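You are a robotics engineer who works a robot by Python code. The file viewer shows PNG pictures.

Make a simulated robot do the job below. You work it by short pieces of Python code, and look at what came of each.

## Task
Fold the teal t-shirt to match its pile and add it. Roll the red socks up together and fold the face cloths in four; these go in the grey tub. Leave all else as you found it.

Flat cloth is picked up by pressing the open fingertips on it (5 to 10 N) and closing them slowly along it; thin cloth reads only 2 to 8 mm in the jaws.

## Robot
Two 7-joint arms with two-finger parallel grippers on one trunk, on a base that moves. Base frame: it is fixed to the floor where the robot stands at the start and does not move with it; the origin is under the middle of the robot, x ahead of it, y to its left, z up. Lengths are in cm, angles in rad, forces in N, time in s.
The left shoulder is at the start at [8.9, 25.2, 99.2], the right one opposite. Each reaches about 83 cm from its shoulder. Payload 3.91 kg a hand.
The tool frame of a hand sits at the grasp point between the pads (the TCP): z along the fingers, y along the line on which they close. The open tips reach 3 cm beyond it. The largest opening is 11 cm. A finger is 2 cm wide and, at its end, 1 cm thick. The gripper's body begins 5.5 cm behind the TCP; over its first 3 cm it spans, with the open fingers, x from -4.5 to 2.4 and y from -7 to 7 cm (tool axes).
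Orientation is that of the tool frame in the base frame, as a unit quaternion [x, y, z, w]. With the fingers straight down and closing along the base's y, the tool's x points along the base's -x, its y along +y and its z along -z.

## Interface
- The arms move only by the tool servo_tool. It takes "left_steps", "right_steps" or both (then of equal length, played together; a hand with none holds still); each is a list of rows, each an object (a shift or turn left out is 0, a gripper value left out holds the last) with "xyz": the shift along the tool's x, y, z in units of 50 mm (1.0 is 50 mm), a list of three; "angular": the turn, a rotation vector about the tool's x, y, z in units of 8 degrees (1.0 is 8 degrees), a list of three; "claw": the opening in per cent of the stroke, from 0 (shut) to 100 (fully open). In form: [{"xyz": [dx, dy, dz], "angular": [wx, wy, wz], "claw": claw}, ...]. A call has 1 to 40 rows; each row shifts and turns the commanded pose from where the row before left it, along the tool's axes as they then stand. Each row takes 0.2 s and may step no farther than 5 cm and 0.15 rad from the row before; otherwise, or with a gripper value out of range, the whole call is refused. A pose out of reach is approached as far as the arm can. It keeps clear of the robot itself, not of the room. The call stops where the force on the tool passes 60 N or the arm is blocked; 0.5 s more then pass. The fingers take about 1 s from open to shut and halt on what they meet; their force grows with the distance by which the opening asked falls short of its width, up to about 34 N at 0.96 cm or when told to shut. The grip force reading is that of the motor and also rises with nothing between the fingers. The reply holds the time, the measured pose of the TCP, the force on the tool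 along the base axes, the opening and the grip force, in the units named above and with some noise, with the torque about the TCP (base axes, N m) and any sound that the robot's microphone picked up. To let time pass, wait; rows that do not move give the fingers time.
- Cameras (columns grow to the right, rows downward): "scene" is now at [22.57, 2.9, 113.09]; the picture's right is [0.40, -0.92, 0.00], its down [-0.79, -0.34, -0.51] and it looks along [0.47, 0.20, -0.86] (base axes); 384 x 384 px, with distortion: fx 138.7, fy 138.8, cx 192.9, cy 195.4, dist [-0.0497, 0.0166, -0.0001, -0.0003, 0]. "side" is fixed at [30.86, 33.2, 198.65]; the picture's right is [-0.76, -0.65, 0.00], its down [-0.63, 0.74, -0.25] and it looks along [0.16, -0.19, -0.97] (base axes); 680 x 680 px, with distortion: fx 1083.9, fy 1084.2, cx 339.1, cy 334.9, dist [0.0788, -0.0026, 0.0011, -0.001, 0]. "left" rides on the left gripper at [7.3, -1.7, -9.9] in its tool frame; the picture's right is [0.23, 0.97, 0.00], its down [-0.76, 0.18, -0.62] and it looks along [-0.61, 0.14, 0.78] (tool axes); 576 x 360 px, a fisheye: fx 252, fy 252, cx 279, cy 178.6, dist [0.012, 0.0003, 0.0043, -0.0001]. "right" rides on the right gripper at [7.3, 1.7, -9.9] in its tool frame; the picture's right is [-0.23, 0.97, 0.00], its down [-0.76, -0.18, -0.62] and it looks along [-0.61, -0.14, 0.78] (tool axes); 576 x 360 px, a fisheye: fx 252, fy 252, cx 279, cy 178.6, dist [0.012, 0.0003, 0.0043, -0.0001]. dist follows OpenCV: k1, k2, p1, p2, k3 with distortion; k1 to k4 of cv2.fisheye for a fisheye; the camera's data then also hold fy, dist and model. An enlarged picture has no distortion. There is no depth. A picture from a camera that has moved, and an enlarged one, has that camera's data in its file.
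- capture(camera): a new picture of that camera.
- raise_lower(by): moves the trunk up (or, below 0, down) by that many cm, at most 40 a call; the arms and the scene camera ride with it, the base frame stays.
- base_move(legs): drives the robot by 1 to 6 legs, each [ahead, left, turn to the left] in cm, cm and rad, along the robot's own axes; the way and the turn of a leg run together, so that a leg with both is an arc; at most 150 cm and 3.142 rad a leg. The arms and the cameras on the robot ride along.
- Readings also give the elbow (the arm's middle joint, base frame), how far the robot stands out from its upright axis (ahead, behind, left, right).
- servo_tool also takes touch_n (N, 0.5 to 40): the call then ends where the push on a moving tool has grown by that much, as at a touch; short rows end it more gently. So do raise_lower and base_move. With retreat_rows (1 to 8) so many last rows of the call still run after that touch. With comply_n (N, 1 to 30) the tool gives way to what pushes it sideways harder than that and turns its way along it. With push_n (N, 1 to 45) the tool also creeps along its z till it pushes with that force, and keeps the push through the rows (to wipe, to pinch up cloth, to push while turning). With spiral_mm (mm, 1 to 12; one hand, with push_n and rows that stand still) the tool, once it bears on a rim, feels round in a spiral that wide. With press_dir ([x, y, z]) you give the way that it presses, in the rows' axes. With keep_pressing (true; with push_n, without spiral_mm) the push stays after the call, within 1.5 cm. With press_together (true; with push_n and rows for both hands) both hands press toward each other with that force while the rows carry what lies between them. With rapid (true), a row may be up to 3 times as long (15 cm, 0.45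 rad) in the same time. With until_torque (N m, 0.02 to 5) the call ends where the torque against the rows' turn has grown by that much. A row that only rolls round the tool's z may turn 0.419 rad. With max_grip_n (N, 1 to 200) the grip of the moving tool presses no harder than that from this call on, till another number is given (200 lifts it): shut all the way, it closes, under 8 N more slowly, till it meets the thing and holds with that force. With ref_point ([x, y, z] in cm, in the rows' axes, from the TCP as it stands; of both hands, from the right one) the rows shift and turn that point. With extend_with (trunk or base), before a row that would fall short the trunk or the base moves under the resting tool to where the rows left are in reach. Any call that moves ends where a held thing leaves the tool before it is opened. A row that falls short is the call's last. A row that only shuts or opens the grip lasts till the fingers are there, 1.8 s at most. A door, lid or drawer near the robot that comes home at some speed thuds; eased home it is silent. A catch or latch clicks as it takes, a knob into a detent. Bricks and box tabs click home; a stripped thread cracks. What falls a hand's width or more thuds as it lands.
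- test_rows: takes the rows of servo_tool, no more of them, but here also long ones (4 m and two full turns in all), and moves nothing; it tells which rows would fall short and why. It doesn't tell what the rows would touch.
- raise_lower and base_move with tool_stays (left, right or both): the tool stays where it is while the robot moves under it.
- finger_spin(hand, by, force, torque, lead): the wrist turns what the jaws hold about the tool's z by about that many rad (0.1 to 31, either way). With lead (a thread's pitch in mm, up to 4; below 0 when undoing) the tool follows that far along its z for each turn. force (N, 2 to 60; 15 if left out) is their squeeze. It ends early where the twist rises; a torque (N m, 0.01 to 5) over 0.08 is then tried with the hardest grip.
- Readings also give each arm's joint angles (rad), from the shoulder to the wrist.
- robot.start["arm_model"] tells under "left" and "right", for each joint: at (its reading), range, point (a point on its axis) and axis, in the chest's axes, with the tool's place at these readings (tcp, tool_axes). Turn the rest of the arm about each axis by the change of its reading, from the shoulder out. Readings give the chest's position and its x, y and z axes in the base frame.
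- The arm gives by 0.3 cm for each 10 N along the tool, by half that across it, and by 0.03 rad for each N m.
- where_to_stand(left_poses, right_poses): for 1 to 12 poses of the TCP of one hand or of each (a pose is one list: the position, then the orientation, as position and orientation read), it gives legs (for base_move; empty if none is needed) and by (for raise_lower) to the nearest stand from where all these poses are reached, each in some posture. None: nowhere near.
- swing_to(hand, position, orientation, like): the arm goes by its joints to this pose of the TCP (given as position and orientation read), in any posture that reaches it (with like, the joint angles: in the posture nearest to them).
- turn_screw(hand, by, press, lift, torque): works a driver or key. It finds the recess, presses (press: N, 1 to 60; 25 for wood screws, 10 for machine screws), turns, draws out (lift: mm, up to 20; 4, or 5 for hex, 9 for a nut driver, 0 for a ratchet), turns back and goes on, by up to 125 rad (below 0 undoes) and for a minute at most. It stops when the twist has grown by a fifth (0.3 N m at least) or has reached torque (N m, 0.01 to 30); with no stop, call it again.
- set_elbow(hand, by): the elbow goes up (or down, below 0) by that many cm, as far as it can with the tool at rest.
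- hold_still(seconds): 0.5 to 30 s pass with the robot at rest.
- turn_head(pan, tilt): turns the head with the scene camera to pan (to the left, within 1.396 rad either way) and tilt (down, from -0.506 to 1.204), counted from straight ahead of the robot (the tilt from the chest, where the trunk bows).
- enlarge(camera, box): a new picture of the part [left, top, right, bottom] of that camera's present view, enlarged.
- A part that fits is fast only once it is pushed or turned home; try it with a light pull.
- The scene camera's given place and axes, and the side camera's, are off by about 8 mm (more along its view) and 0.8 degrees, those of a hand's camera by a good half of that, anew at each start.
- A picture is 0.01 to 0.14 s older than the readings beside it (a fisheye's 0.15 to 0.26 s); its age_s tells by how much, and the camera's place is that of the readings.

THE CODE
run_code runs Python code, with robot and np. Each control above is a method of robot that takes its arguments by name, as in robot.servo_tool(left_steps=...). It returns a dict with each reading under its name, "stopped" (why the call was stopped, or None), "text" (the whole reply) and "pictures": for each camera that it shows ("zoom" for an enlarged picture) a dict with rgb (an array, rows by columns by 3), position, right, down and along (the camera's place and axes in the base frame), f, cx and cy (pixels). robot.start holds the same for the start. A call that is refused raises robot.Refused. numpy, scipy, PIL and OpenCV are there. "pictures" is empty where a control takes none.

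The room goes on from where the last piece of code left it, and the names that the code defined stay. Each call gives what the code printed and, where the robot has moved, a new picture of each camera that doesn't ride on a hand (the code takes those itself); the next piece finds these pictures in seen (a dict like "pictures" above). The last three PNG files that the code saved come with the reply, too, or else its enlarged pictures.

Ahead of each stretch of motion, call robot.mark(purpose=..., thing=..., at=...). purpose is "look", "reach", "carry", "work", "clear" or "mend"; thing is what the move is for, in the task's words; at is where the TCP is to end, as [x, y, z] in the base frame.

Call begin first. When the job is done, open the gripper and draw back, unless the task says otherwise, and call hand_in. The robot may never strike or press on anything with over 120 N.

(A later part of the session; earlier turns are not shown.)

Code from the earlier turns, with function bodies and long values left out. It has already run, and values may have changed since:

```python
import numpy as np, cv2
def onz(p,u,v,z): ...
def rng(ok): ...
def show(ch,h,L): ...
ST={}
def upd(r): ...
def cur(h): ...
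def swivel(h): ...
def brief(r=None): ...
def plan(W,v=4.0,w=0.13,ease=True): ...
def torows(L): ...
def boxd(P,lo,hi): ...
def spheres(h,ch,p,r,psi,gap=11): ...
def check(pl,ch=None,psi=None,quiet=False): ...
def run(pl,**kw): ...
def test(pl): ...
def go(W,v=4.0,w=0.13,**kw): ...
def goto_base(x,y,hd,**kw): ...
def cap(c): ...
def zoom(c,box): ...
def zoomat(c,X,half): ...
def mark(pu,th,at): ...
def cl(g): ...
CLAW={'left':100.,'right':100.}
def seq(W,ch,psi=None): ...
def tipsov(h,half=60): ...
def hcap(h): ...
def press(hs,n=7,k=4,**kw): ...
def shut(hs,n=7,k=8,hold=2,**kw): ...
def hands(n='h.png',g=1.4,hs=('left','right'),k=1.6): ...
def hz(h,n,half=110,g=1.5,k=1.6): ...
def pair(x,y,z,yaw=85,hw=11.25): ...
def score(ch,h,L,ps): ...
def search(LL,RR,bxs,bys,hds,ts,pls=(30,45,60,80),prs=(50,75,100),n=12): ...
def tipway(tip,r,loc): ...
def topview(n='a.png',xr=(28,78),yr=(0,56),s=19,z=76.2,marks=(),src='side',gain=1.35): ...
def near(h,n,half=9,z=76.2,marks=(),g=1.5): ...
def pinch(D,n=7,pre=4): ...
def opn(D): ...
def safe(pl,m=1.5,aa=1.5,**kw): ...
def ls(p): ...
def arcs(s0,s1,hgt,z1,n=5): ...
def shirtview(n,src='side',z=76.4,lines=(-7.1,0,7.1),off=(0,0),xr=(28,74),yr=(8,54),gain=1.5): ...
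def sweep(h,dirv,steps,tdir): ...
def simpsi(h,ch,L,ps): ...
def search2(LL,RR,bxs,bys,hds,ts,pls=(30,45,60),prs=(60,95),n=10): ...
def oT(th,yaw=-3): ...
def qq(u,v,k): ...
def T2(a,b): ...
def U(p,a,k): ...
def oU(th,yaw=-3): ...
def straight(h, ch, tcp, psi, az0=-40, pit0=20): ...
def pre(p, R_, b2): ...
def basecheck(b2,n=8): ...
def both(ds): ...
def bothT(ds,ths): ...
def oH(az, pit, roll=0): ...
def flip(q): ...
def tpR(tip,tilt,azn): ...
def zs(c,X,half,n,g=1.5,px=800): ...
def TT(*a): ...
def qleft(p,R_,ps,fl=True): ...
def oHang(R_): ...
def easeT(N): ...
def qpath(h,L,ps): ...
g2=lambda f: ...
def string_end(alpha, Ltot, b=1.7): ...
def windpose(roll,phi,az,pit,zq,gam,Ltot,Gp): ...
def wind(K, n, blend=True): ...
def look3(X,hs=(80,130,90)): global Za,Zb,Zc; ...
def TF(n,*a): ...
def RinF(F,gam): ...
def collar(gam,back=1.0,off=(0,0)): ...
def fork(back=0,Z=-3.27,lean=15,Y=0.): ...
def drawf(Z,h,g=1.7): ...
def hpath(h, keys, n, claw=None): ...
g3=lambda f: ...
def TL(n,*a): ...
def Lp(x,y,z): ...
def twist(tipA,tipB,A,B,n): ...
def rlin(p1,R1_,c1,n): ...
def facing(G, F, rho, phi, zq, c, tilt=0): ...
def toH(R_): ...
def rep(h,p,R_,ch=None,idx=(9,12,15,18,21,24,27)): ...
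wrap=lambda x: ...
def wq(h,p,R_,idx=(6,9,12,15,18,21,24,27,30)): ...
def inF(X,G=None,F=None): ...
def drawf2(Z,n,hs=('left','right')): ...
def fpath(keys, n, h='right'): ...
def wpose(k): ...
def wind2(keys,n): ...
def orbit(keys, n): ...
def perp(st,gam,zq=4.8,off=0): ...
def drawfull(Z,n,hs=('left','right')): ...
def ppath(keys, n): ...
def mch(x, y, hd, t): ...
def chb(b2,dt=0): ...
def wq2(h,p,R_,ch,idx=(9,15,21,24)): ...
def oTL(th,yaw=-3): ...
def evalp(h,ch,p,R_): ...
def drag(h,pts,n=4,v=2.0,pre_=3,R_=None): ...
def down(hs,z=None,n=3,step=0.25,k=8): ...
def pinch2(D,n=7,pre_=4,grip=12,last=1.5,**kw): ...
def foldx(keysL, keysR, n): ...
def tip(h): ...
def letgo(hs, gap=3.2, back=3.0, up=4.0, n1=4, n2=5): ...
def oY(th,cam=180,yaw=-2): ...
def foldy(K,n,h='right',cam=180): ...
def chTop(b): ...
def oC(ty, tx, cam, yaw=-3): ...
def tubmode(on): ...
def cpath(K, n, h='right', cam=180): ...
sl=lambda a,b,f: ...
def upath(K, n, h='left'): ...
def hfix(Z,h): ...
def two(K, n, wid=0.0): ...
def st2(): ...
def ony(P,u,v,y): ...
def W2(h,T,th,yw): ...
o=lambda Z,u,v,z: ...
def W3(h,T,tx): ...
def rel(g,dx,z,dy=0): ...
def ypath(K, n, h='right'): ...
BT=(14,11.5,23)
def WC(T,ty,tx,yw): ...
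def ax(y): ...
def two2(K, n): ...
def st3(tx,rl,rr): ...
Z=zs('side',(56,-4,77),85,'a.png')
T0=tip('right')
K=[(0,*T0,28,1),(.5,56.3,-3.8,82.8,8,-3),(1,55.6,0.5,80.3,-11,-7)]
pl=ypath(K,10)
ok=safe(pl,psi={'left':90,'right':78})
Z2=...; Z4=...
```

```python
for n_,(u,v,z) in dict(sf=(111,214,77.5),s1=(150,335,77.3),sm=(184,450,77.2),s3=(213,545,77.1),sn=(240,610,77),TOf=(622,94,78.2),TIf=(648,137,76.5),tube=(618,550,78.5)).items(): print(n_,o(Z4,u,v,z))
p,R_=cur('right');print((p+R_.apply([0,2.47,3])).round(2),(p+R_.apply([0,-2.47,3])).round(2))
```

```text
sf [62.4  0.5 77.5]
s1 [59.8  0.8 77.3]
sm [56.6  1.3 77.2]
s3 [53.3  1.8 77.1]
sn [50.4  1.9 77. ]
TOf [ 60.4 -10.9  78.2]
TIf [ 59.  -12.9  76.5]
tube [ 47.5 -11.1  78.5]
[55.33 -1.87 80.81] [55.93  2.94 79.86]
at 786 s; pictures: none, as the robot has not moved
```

```python
p,R_=cur('right');T0=tip('right');T1=np.array([55.75,-0.1,76.85])
mark('reach','pink face cloth: its spine',list(p+T1-T0))
D_=T1-T0
L=[(p,R_,CLAW['right'])]+[(p+D_*np.array([min(1,f*2),min(1,f*2),f]),R_,CLAW['right']) for f in (0.14,0.28,0.42,0.56,0.68,0.78,0.86,0.92,0.96,1.0)]
run({'right':L},touch_n=7)
print(tip('right').round(2),ST['right_ft_force'],ST['right_ft_torque'])
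Z4=zs('right',(55.5,-1,77),100,'d.png',g=1.6);Z2=zs('scene',(56,-2,77),26,'b.png',g=1.3)
```

```text
l [ 63.53  21.42 104.88] z [ 0.24 -0.02 -0.97] F [-0.6  0.1  0.2] gap 4.32 grip 0.0 E [ 42.1   45.5  113.09] sw 75 q [ 2.12  0.53 -1.26  1.62  1.42 -1.76 -2.19]
r [55.78  0.45 79.84] z [-0.02 -0.19 -0.98] F [-0.1  0.4  2.4] gap 4.94 grip 0.5 E [ 46.6  -25.2  100.51] sw 80 q [ 1.75  0.27 -1.52  1.58  1.23 -1.73 -1.67]
  > right joints allow a turn about the tool's z of: [4.712, -1.396]
  > stops so far: 2
[55.73 -0.13 76.9 ] [-0.1, 0.4, 2.4] [-0.07, 0.01, -0.02]
at 789 s; pictures: scene, side, d.png, b.png
```

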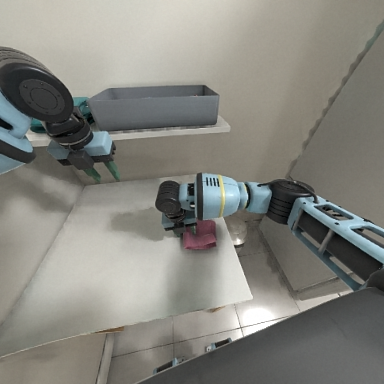

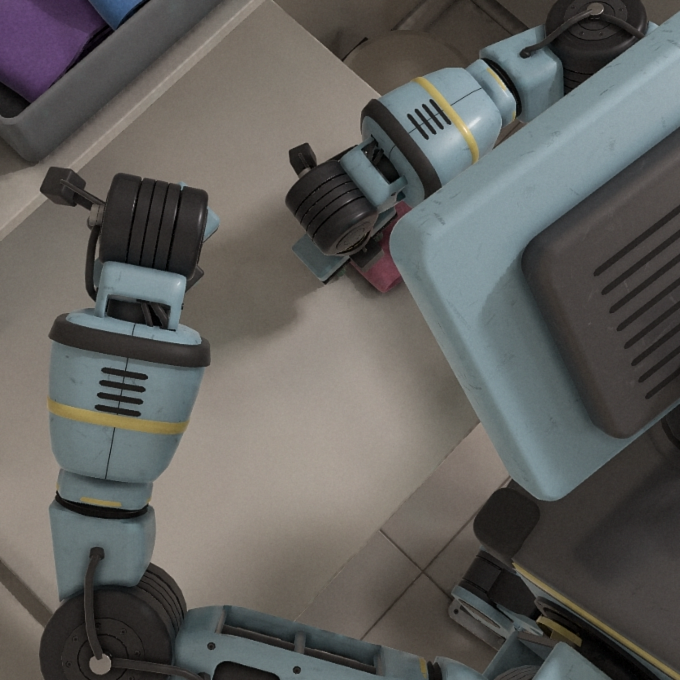

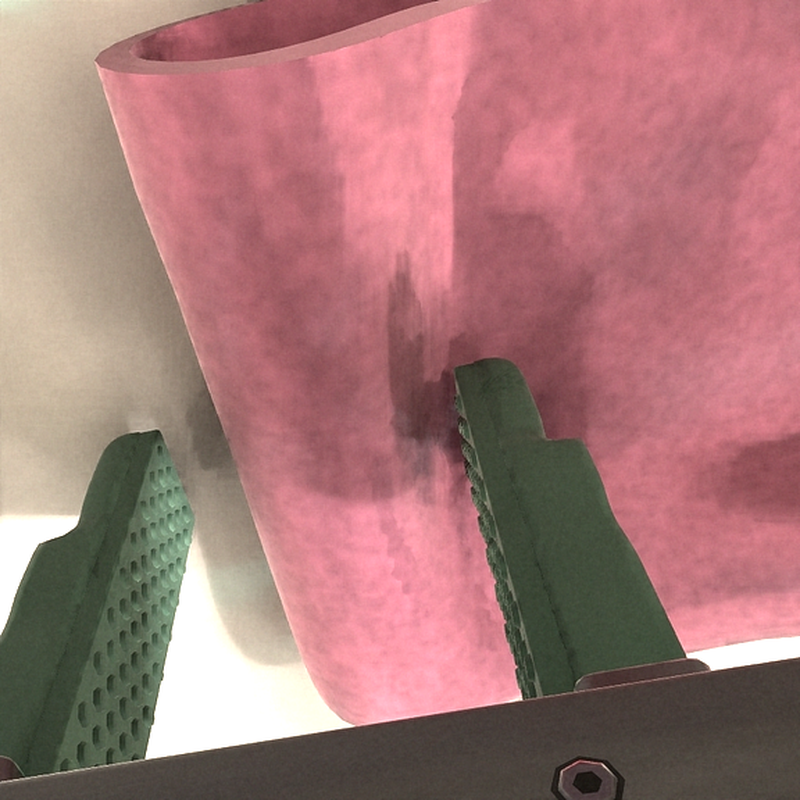

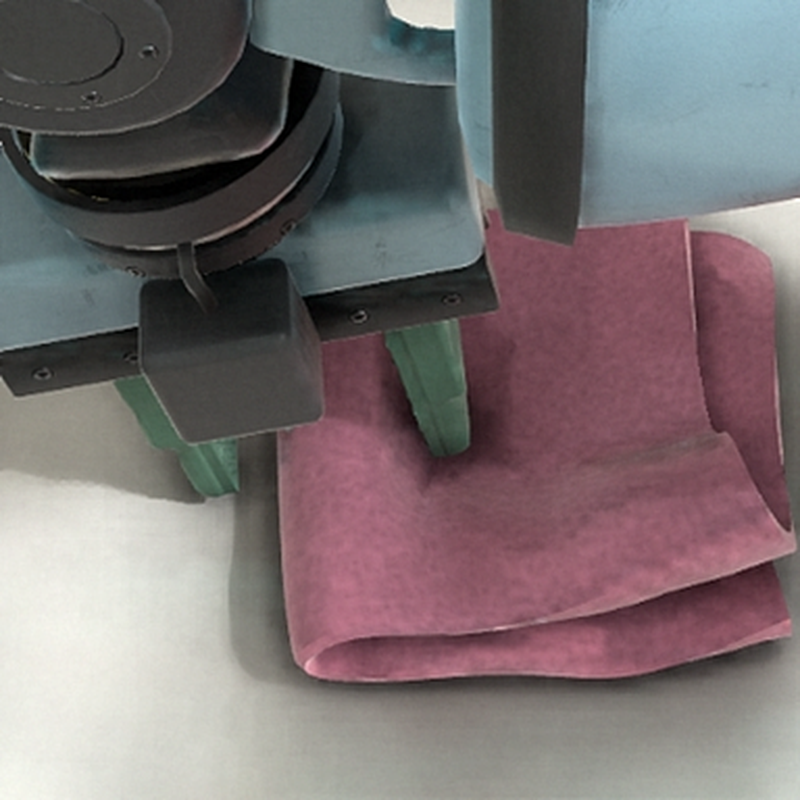

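```python
p,R_=cur('right');g0=ST['right_finger_gap']
I=p+R_.apply([0,g0/2,3])-np.array([0,0,0.22]);print(I.round(2))
L=[(p,R_,CLAW['right'])]
for g,le in ((4.5,11.3),(4,12.4),(3.5,13.8),(3,15.5),(2.6,17.2),(2.2,19)):
    Rr=oY(-le,180,-7);L.append((I-Rr.apply([0,g/2,3]),Rr,cl(g)))
for g in (1.6,1.15,1.05,1.05,1.05): L.append((I-Rr.apply([0,g/2,3]),Rr,0.))
pl={'right':L};safe(pl,m=-1,psi={'left':90,'right':80})
mark('work','pink face cloth: grip the spine',list(L[-1][0]))
run(pl,max_grip_n=30)
print(tip('right').round(2),ST['right_ft_force'])
Z4=zs('right',(55.5,-4,77),130,'d.png',g=1.6);Z2=zs('scene',(56,-4,77),30,'b.png',g=1.3)
```

```text
[55.43 -2.53 77.15]
right rows 11 margin (np.float64(0.17), 11, array([ 1.76,  0.24, -1.54,  1.53,  1.23, -1.84, -1.68])) out of reach [] {}
arm-arm (np.float64(10.2), 'body', 'wrist', 6)
l [ 63.52  21.43 104.88] z [ 0.24 -0.02 -0.97] F [-0.6 -0.2  0.2] gap 4.32 grip 0.1 E [ 42.1  45.5 113.2] sw 80 q [ 2.12  0.53 -1.26  1.62  1.42 -1.76 -2.19]
r [55.62 -0.94 79.94] z [-0.04 -0.32 -0.95] F [0.7 1.6 5.2] gap 0.97 grip 26.6 E [ 47.1  -24.09 101.69] sw 85 q [ 1.8   0.24 -1.59  1.53  1.27 -1.8  -1.67]
  > right joints allow a turn about the tool's z of: [4.712, -1.222]
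  > stops so far: 2
[55.5  -1.89 77.1 ] [0.7, 1.6, 5.2]
at 791 s; pictures: scene, side, d.png, b.png
```

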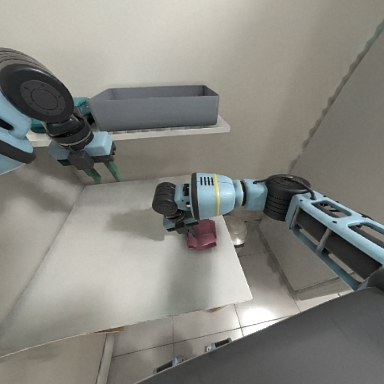

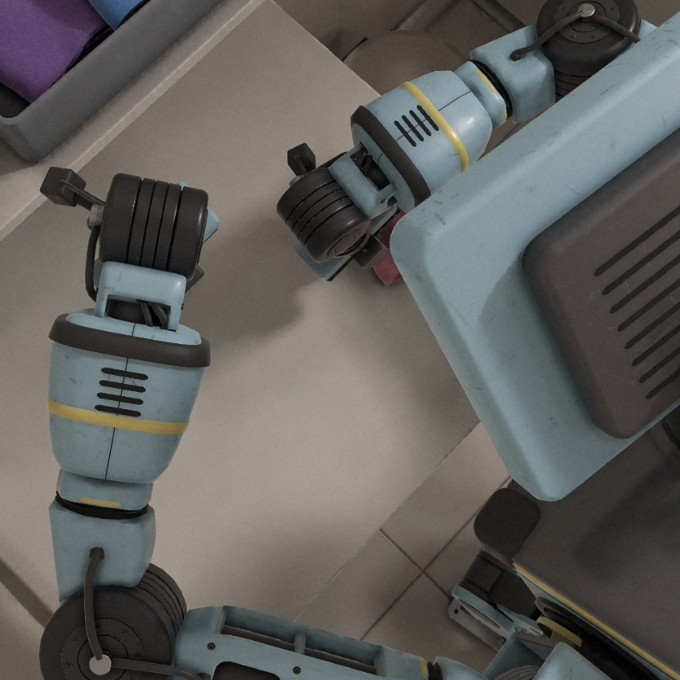

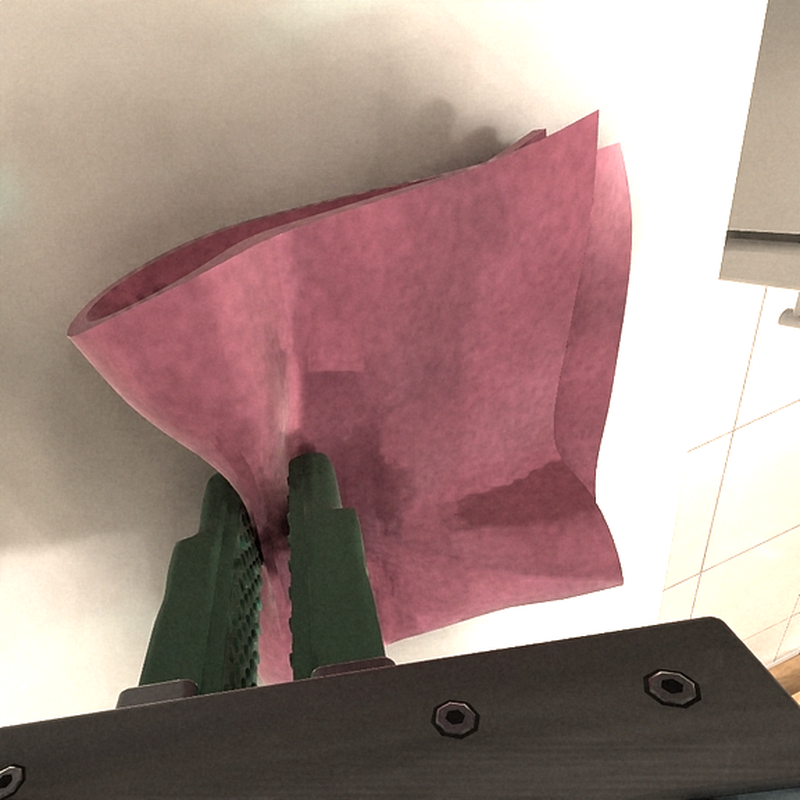

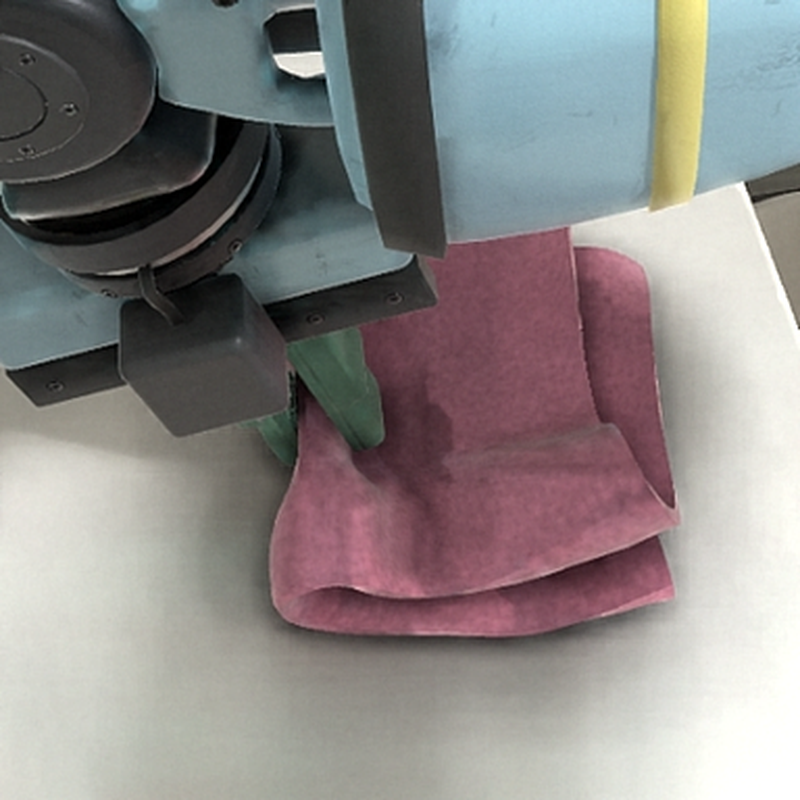

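```python
T0=tip('right')
K=[(0,*T0,-19,0),(.25,55.4,-2.6,80.5,-15,1),(.6,55.4,-5.5,86,-9,4),(1,56,-8,92,-4,8)]
pl=cpath(K,12)
ok=safe(pl,m=0,psi={'left':90,'right':82})
mark('carry','pink face cloth',list(pl['right'][-1][0]))
run(pl)
print(tip('right').round(2))
Z2=zs('scene',tip('right')-[0,0,4],42,'b.png',g=1.3);hands('h.png',hs=('right','left'))
print(BT)
```

```text
right start off [ 0.1 -0.   0. ] max step 0.032 1.8
right rows 12 margin (np.float64(0.17), 0, array([ 1.76,  0.24, -1.54,  1.53,  1.23, -1.83, -1.68])) out of reach [] {}
arm-arm (np.float64(9.4), 'body', 'wrist', 3)
l [ 63.54  21.41 104.88] z [ 0.24 -0.02 -0.97] F [-0.5  0.1  0.1] gap 4.32 grip 0.1 E [ 42.11  45.51 113.1 ] sw 80 q [ 2.13  0.53 -1.26  1.62  1.42 -1.76 -2.19]
r [55.65 -7.82 94.83] z [ 0.13 -0.08 -0.99] F [0.1 0.2 0.2] gap 0.92 grip 24.1 E [ 44.99 -35.8  109.79] sw 85 q [ 2.04  0.61 -1.43  1.96  1.44 -1.75 -1.71]
  > right joints allow a turn about the tool's z of: [4.712, -1.222]
  > stops so far: 2
[56.03 -8.06 91.86]
(14, 11.5, 23)
at 795 s; pictures: scene, side, b.png, h.png
```

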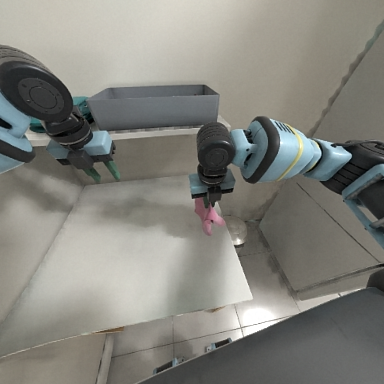

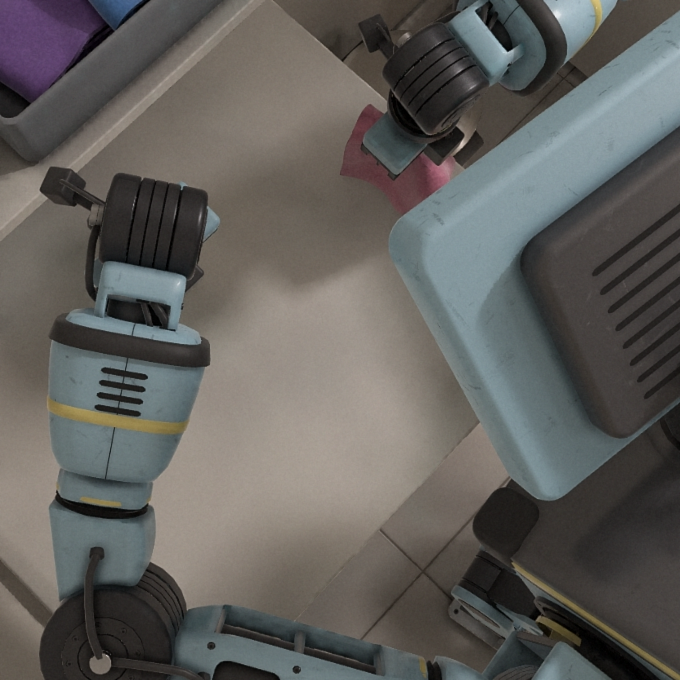

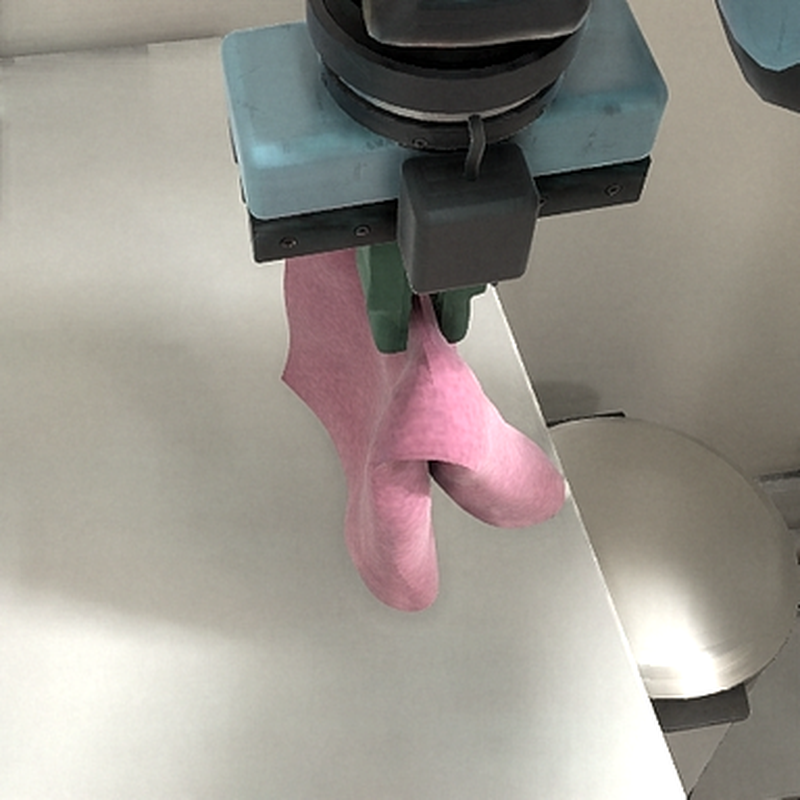

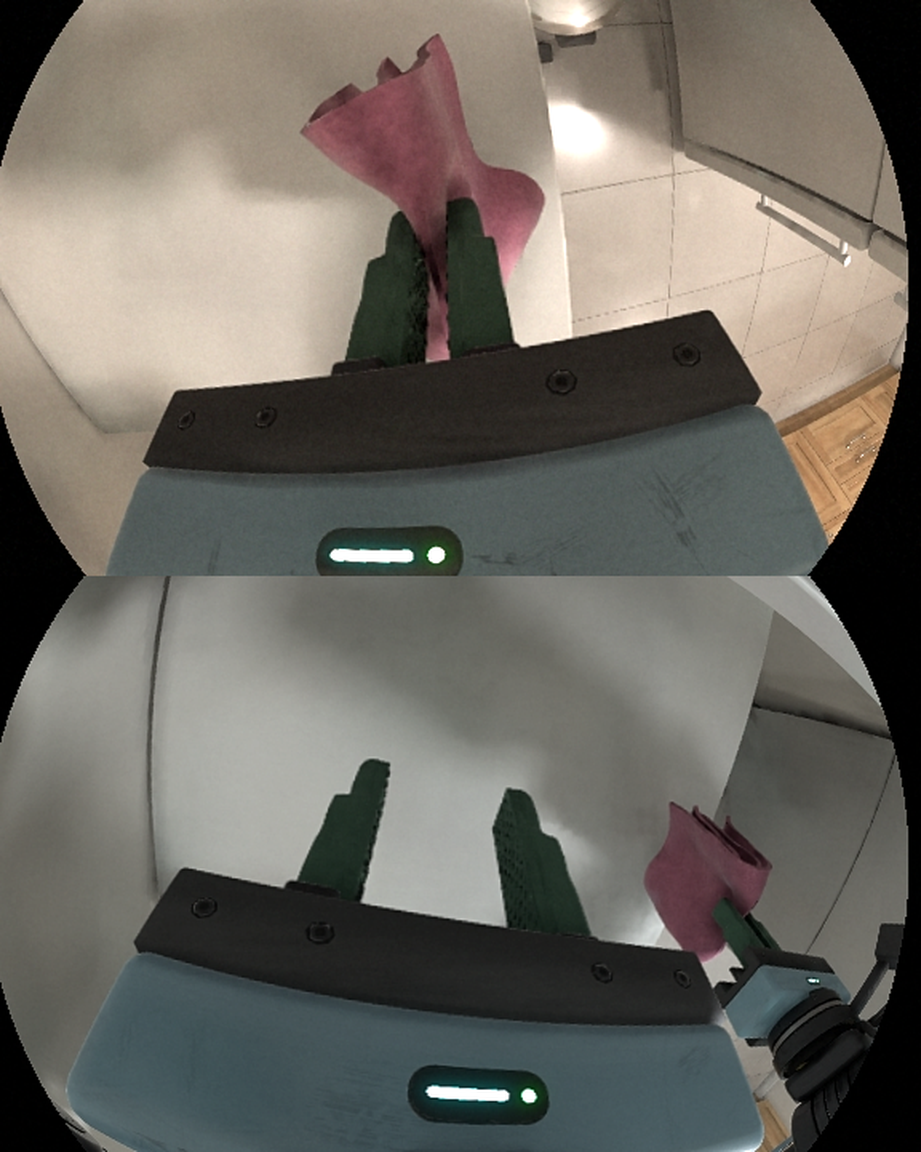

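```python
for B in (BT,(14,12.5,25),(15,12.5,25),(15,13.5,27)):
    ch=chTop(B);print(B,ch[0].round(1))
    for t,le,tx in (((83,6,125),0,13),((83,6,125),8,13),((83,9,122),3,11),((83,12.5,119),0,9),((83,15.5,117),-10,9),((83,15.5,117),0,9),((83,15.5,117),8,9),((83,15.5,117),0,14),((83,15,124),10,16),((82,4,131),0,22),((82,4,131),8,22)):
        R_=oC(le,tx,180);print('  ',t,le,tx,evalp('right',ch,np.array(t)-R_.apply([0,0,3]),R_))
Z3=zs('left',tip('right')-[0,0,4],60,'c.png',g=1.5)
```

```text
(14, 11.5, 23) [ 12.9  11.2 125.5]
   (83, 6, 125) 0 13 d60 Ey0 70..135
   (83, 6, 125) 8 13 d59 Ey0 60..130
   (83, 9, 122) 3 11 d60 Ey0 65..135
   (83, 12.5, 119) 0 9 d61 Ey0 60..135
   (83, 15.5, 117) -10 9 OOR
   (83, 15.5, 117) 0 9 d62 Ey0 45..135
   (83, 15.5, 117) 8 9 d61 Ey0 40..135
   (83, 15.5, 117) 0 14 d60 Ey0 50..135
   (83, 15, 124) 10 16 d60 Ey0 45..135
   (82, 4, 131) 0 22 d57 Ey0 75..130
   (82, 4, 131) 8 22 d56 Ey0 60..125
(14, 12.5, 25) [ 13.   12.2 125.5]
   (83, 6, 125) 0 13 d59 Ey0 75..130
   (83, 6, 125) 8 13 d58 Ey0 60..125
   (83, 9, 122) 3 11 d59 Ey0 65..130
   (83, 12.5, 119) 0 9 d60 Ey0 65..135
   (83, 15.5, 117) -10 9 d63 Ey0 65..135
   (83, 15.5, 117) 0 9 d61 Ey0 55..135
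   (83, 15.5, 117) 8 9 d60 Ey0 45..135
   (83, 15.5, 117) 0 14 d59 Ey0 55..135
   (83, 15, 124) 10 16 d59 Ey0 50..135
   (82, 4, 131) 0 22 d56 Ey0 75..125
   (82, 4, 131) 8 22 d56 Ey0 65..125
(15, 12.5, 25) [ 14.   12.2 125.5]
   (83, 6, 125) 0 13 d58 Ey0 75..130
   (83, 6, 125) 8 13 d57 Ey0 65..125
   (83, 9, 122) 3 11 d58 Ey0 70..130
   (83, 12.5, 119) 0 9 d59 Ey0 70..135
   (83, 15.5, 117) -10 9 d62 Ey0 75..135
   (83, 15.5, 117) 0 9 d60 Ey0 60..135
   (83, 15.5, 117) 8 9 d59 Ey0 50..135
   (83, 15.5, 117) 0 14 d58 Ey0 60..135
   (83, 15, 124) 10 16 d58 Ey0 55..135
   (82, 4, 131) 0 22 d56 Ey0 75..125
   (82, 4, 131) 8 22 d55 Ey0 65..120
(15, 13.5, 27) [ 14.   13.1 125.5]
   (83, 6, 125) 0 13 d57 Ey0 75..125
   (83, 6, 125) 8 13 d56 Ey0 65..120
   (83, 9, 122) 3 11 d57 Ey0 70..125
   (83, 12.5, 119) 0 9 d58 Ey0 70..130
   (83, 15.5, 117) -10 9 d61 Ey0 80..135
   (83, 15.5, 117) 0 9 d59 Ey0 65..135
   (83, 15.5, 117) 8 9 d57 Ey0 55..130
   (83, 15.5, 117) 0 14 d57 Ey0 65..135
   (83, 15, 124) 10 16 d57 Ey0 55..130
   (82, 4, 131) 0 22 d55 Ey0 80..120
   (82, 4, 131) 8 22 d54 Ey0 65..120
at 796 s; pictures: c.png
```

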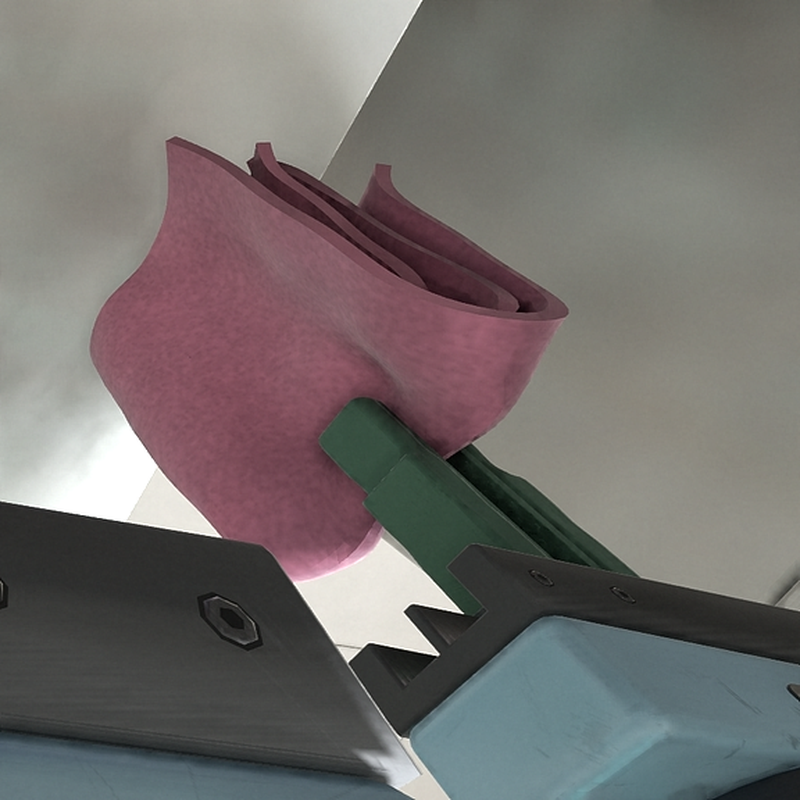

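```python
mark('carry','pink face cloth',[55.7,-7.8,107.8])
r=upd(robot.raise_lower(by=13,tool_stays='left'));brief(r)
Rg=oC(3,22,180);Pg=np.array([82,3.5,132.])-Rg.apply([0,0,3])
p2,R2=pre(Pg,Rg,BT);print(p2.round(1))
p,R_=cur('right')
pl=plan({'right':[(np.array([61.0,-18,121.5]),sl(R_,R2,.55),CLAW['right']),(p2,R2,CLAW['right'])]},v=3.5,w=0.1)
ok=safe(pl,psi={'left':90,'right':88});print(ok)
```

```text
l [ 63.55  21.38 104.66] z [ 0.24 -0.02 -0.97] F [-0.6 -0.1  0.2] gap 4.32 grip 0.1 E [ 37.21  43.5  122.39] sw 85 q [ 1.65  0.48 -1.48  1.41  1.3  -1.44 -2.3 ]
r [ 55.7   -7.8  107.67] z [ 0.13 -0.08 -0.99] F [0.1 0.4 0.6] gap 0.92 grip 24.3 E [ 40.07 -33.48 120.2 ] sw 75 q [ 1.55  0.52 -1.28  1.73  1.28 -1.82 -1.9 ]
  > stops so far: 2
[ 66.7 -26.3 134.8]
right rows 11 margin (np.float64(0.3), 11, array([ 2.28,  0.64, -1.64,  1.13,  1.57, -1.71, -2.25])) out of reach [] {}
arm-arm (np.float64(15.3), 'body', 'body', 0)
True
at 799 s; pictures: scene, side
```

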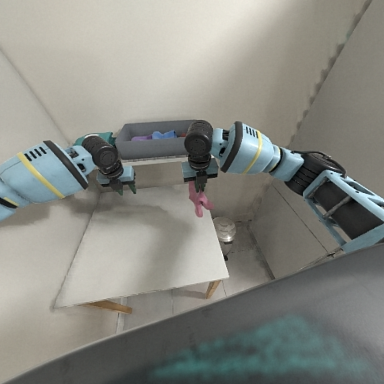

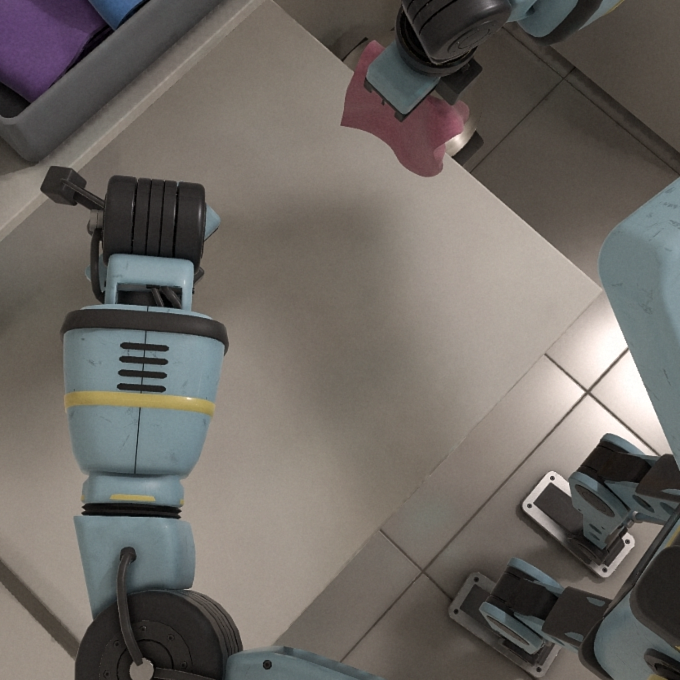

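```python
mark('carry','pink face cloth',list(Pg))
run(pl)
print(basecheck(BT))
```

```text
l [ 63.57  21.41 104.81] z [ 0.24 -0.02 -0.97] F [-0.6  0.1  0.1] gap 4.32 grip 0.1 E [ 37.2   43.49 122.5 ] sw 85 q [ 1.65  0.48 -1.48  1.42  1.3  -1.44 -2.3 ]
r [ 66.4  -26.31 135.02] z [ 0.37 -0.09 -0.93] F [0.2 0.7 0.5] gap 0.92 grip 24.7 E [ 36.68 -36.99 135.89] sw 75 q [ 2.1   0.64 -1.29  1.14  1.34 -1.86 -2.26]
  > right joints allow a turn about the tool's z of: [5.236, -0.698]
  > stops so far: 2
{('left', 'shelf'): (4.1, 'cam', np.float64(0.0)), ('left', 'tub'): (4.4, 'cam', np.float64(0.0)), ('left', 'lwall'): (-6.5, 'elbow', np.float64(0.86))}
-6.5
at 802 s; pictures: scene, side
```

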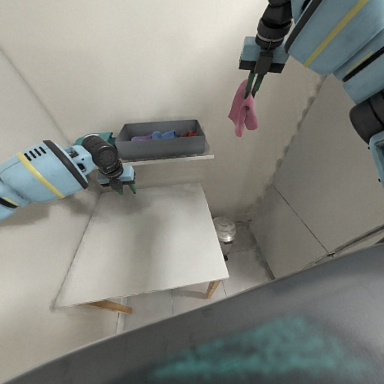

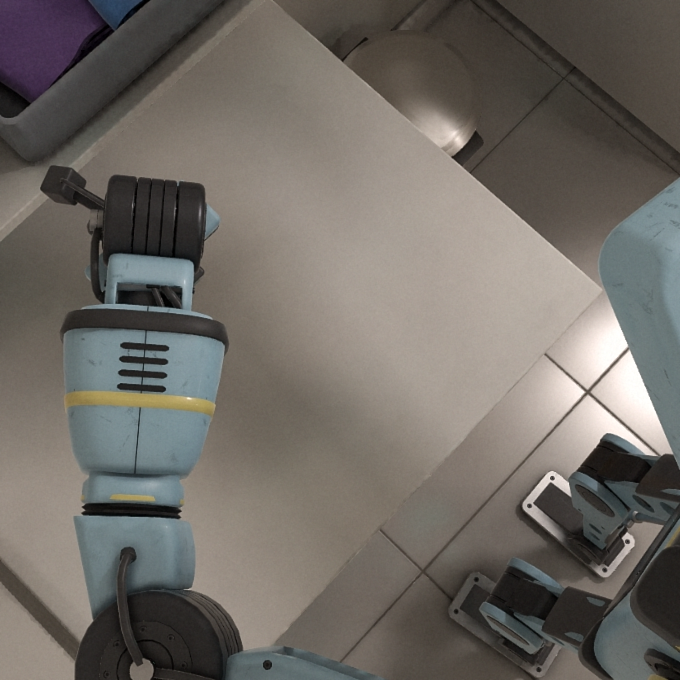

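```python
print(evalp('left',chTop(BT),*cur('left')))
r=goto_base(*BT,tool_stays='left');tubmode(True)
print(ST['robot x, y, heading'],tip('right').round(2))
Z2=zs('scene',(82,6,119),42,'b.png',g=1.3);Z4=zs('right',(83,9,115),150,'d.png',g=1.4)
```

```text
d55 Ey43 35..135
l [ 63.69  21.17 104.86] z [ 0.24 -0.02 -0.97] F [-0.3 -0.1  0.1] gap 4.32 grip 0.2 E [ 37.91  43.9  122.31] sw 85 q [ 1.65 -0.04 -1.5   1.28  1.29 -1.45 -2.28]
r [ 80.67   2.85 134.99] z [ 0.39  0.03 -0.92] F [0.2 0.4 0.5] gap 0.92 grip 23.9 E [ 56.21 -17.71 136.19] sw 75 q [ 2.12  0.64 -1.32  1.15  1.36 -1.85 -2.25]
  > stops so far: 2
base [14.53, 11.25, 0.394]
[14.53, 11.25, 0.394] [ 81.83   2.95 132.23]
at 808 s; pictures: scene, side, b.png, d.png
```

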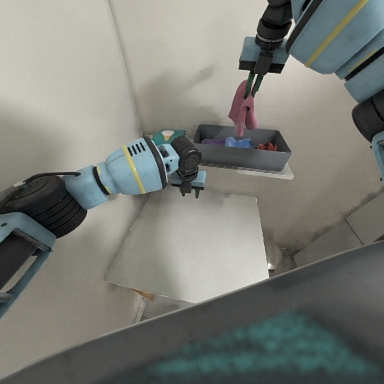

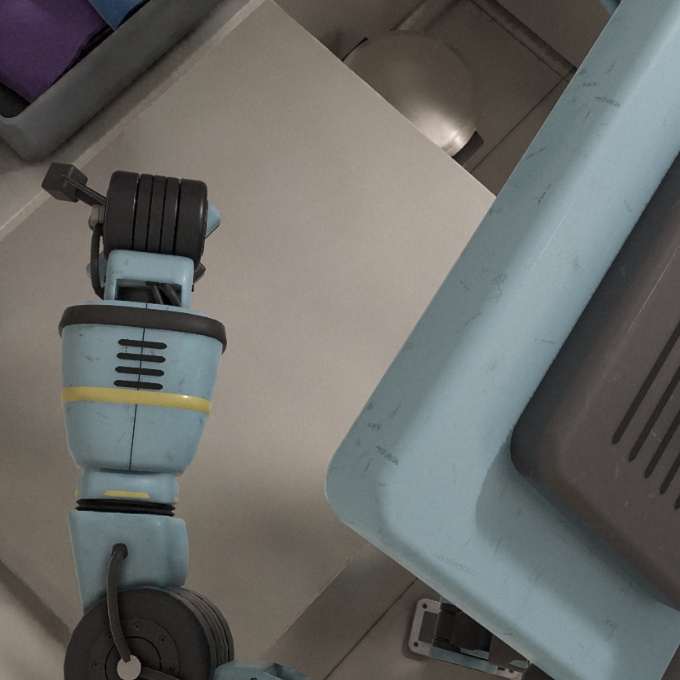

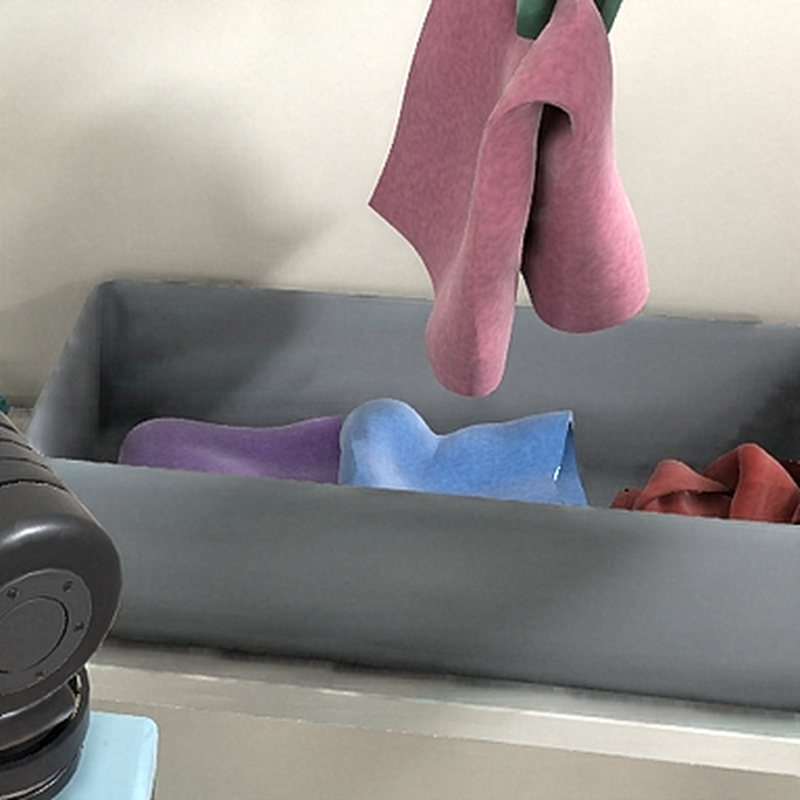

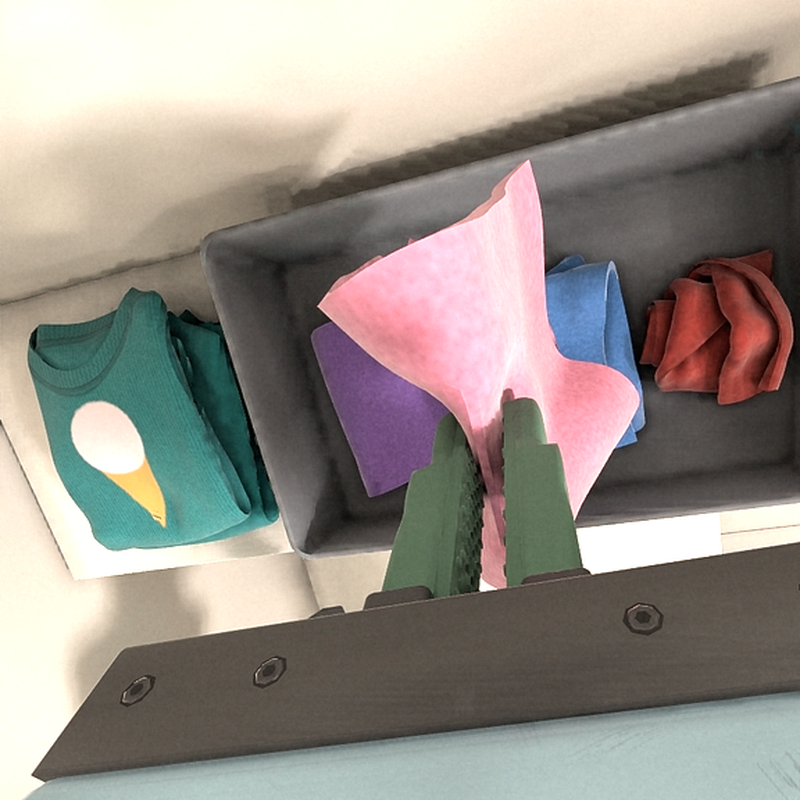

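```python
print('LO far',TT((Z2,(370,205)),(Z4,(320,308))))
print('purple back-left',TT((Z2,(125,435)),(Z4,(312,331))))
print('purple front-left',o(Z4,369,496,113.5))
print('rim BL',TT((Z2,(106,282)),(Z4,(205,238))),'rim FL',o(Z4,300,554,119.7), 'rim left mid',o(Z4,250,400,119.7))
def onx(Zz,u,v,x):
    a=onz(Zz,u/Zz['k'],v/Zz['k'],100.);c=np.array(Zz['position']);dv=a-c;return (c+dv*(x-c[0])/dv[0]).round(1)
for n_,(u,v,x) in dict(lowtube=(472,396,79),toptube=(590,332,80.5),bluehump=(388,399,86.5),purpletop=(250,428,88),blueedge=(570,412,87)).items(): print(n_,onx(Z2,u,v,x))
Z3=zs('scene',(83,3,127),30,'c.png',g=1.3)
```

```text
[ 87.94   9.15 126.07] [1.02, 1.02]
LO far [ 87.94   9.15 126.07]
[ 89.93  18.04 113.61] [0.53, 0.53]
purple back-left [ 89.93  18.04 113.61]
purple front-left [ 77.2  17.4 113.5]
[ 95.43  19.85 119.02] [0.57, 0.57]
rim BL [ 95.43  19.85 119.02] rim FL [ 75.5  20.4 119.7] rim left mid [ 85.9  19.7 119.7]
lowtube [ 79.    3.7 121.3]
toptube [ 80.5  -0.5 123.4]
bluehump [ 86.5   6.  117.9]
purpletop [ 88.   12.2 115.5]
blueedge [ 87.   -2.3 117.6]
at 808 s; pictures: c.png
```

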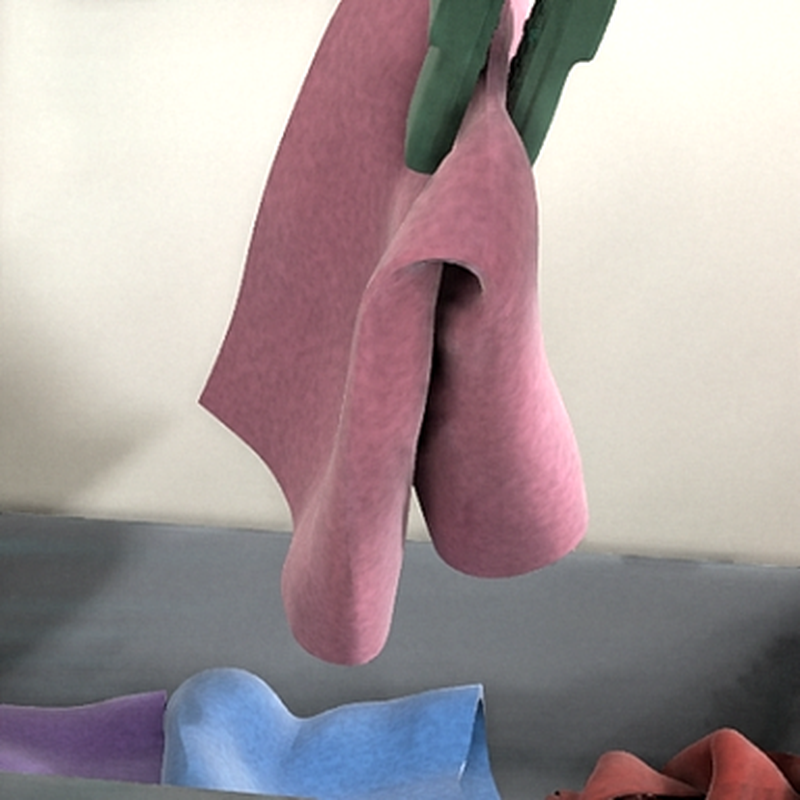

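```python
T0=tip('right')
K1=[(0,*T0,2,22),(.3,81.8,0.2,128.3,-6,14),(.52,82,-0.6,124.9,-11,9),(.68,82.1,1.5,124.3,-11,9),(1,82.3,7.2,123.8,-7,12)]
pl=cpath(K1,20)
print(safe(pl,psi={'left':88,'right':88}))
b=ST['robot x, y, heading'];ch=chTop((b[0],b[1],np.degrees(b[2])))
for t,le,tx in [(k[1:4],k[4],k[5]) for k in K1]+[((82.6,10,122),-5,12),((83,13,119.6),-2,12),((83.2,14.6,118),0,11),((83,15,124),6,16)]:
    R_=oC(le,tx,180);print('  ',np.round(t,1),le,tx,evalp('right',ch,np.array(t)-R_.apply([0,0,3]),R_))
```

```text
right start off [-0.  -0.1 -0. ] max step 0.04 1.0
right rows 20 margin (np.float64(0.09), 10, array([ 2.13,  0.58, -1.62,  0.97,  1.5 , -1.91, -2.35])) out of reach [] {}
arm-arm (np.float64(14.6), 'wrist', 'body', 20)
True
   [ 81.8   3.  132.2] 2 22 d57 Ey0 75..130
   [ 81.8   0.2 128.3] -6 14 d58 Ey0 85..130
   [ 82.   -0.6 124.9] -11 9 d59 Ey0 95..130
   [ 82.1   1.5 124.3] -11 9 d60 Ey0 95..135
   [ 82.3   7.2 123.8] -7 12 d60 Ey0 85..135
   [ 82.6  10.  122. ] -5 12 d61 Ey0 75..135
   [ 83.   13.  119.6] -2 12 d61 Ey0 60..135
   [ 83.2  14.6 118. ] 0 11 d61 Ey0 50..135
   [ 83  15 124] 6 16 d60 Ey0 50..135
at 808 s; pictures: scene, side
```

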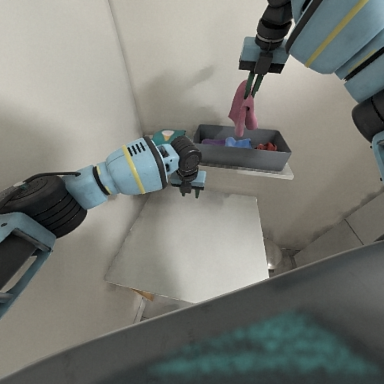

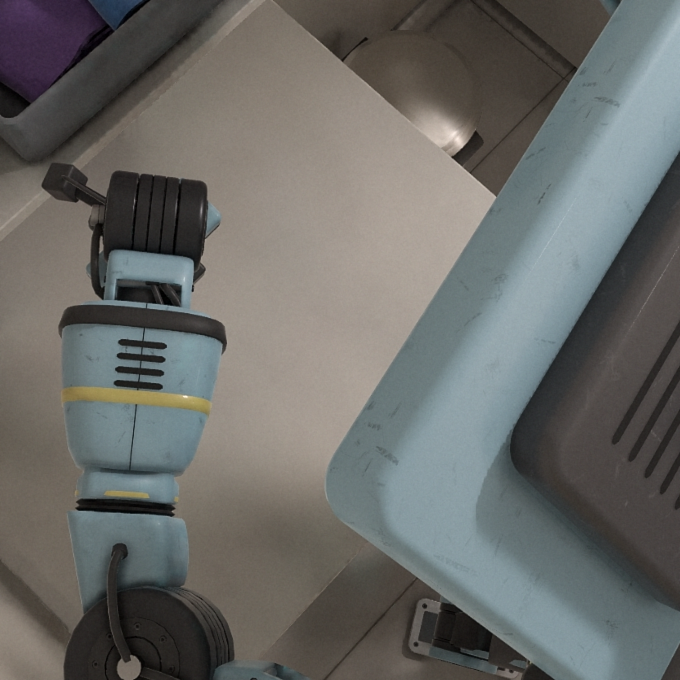

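```python
K1=[(0,*T0,2,22),(.4,81.8,0.3,128.3,-5,15),(.75,82,-0.5,125.0,-9,11),(1,82.1,2.2,124.3,-9,11)]
pl=cpath(K1,14)
print(safe(pl,psi={'left':88,'right':90}))
mark('carry','pink face cloth: lay it in the grey tub',[82.6,14.6,121])
run(pl)
print(tip('right').round(2))
Z2=zs('scene',(82,4,119),34,'b.png',g=1.3);Z4=zs('right',(83,4,116),160,'d.png',g=1.2)
```

```text
right start off [-0.  -0.1 -0. ] max step 0.039 1.1
right rows 14 margin (np.float64(0.13), 10, array([ 2.14,  0.61, -1.63,  1.03,  1.51, -1.88, -2.31])) out of reach [] {}
arm-arm (np.float64(16.8), 'wrist', 'body', 14)
True
l [ 63.69  21.16 104.86] z [ 0.24 -0.02 -0.97] F [-0.4  0.   0.2] gap 4.32 grip 0.0 E [ 37.91  43.9  122.31] sw 85 q [ 1.65 -0.04 -1.5   1.27  1.28 -1.45 -2.28]
r [ 81.57   2.73 127.21] z [ 0.18 -0.16 -0.97] F [-0.1  0.3  0.5] gap 0.92 grip 24.3 E [ 57.01 -14.19 135.29] sw 85 q [ 2.08  0.55 -1.55  0.99  1.45 -1.9  -2.3 ]
  > right joints allow a turn about the tool's z of: [5.236, -0.698]
  > stops so far: 2
[ 82.12   2.24 124.3 ]
at 812 s; pictures: scene, side, b.png, d.png
```

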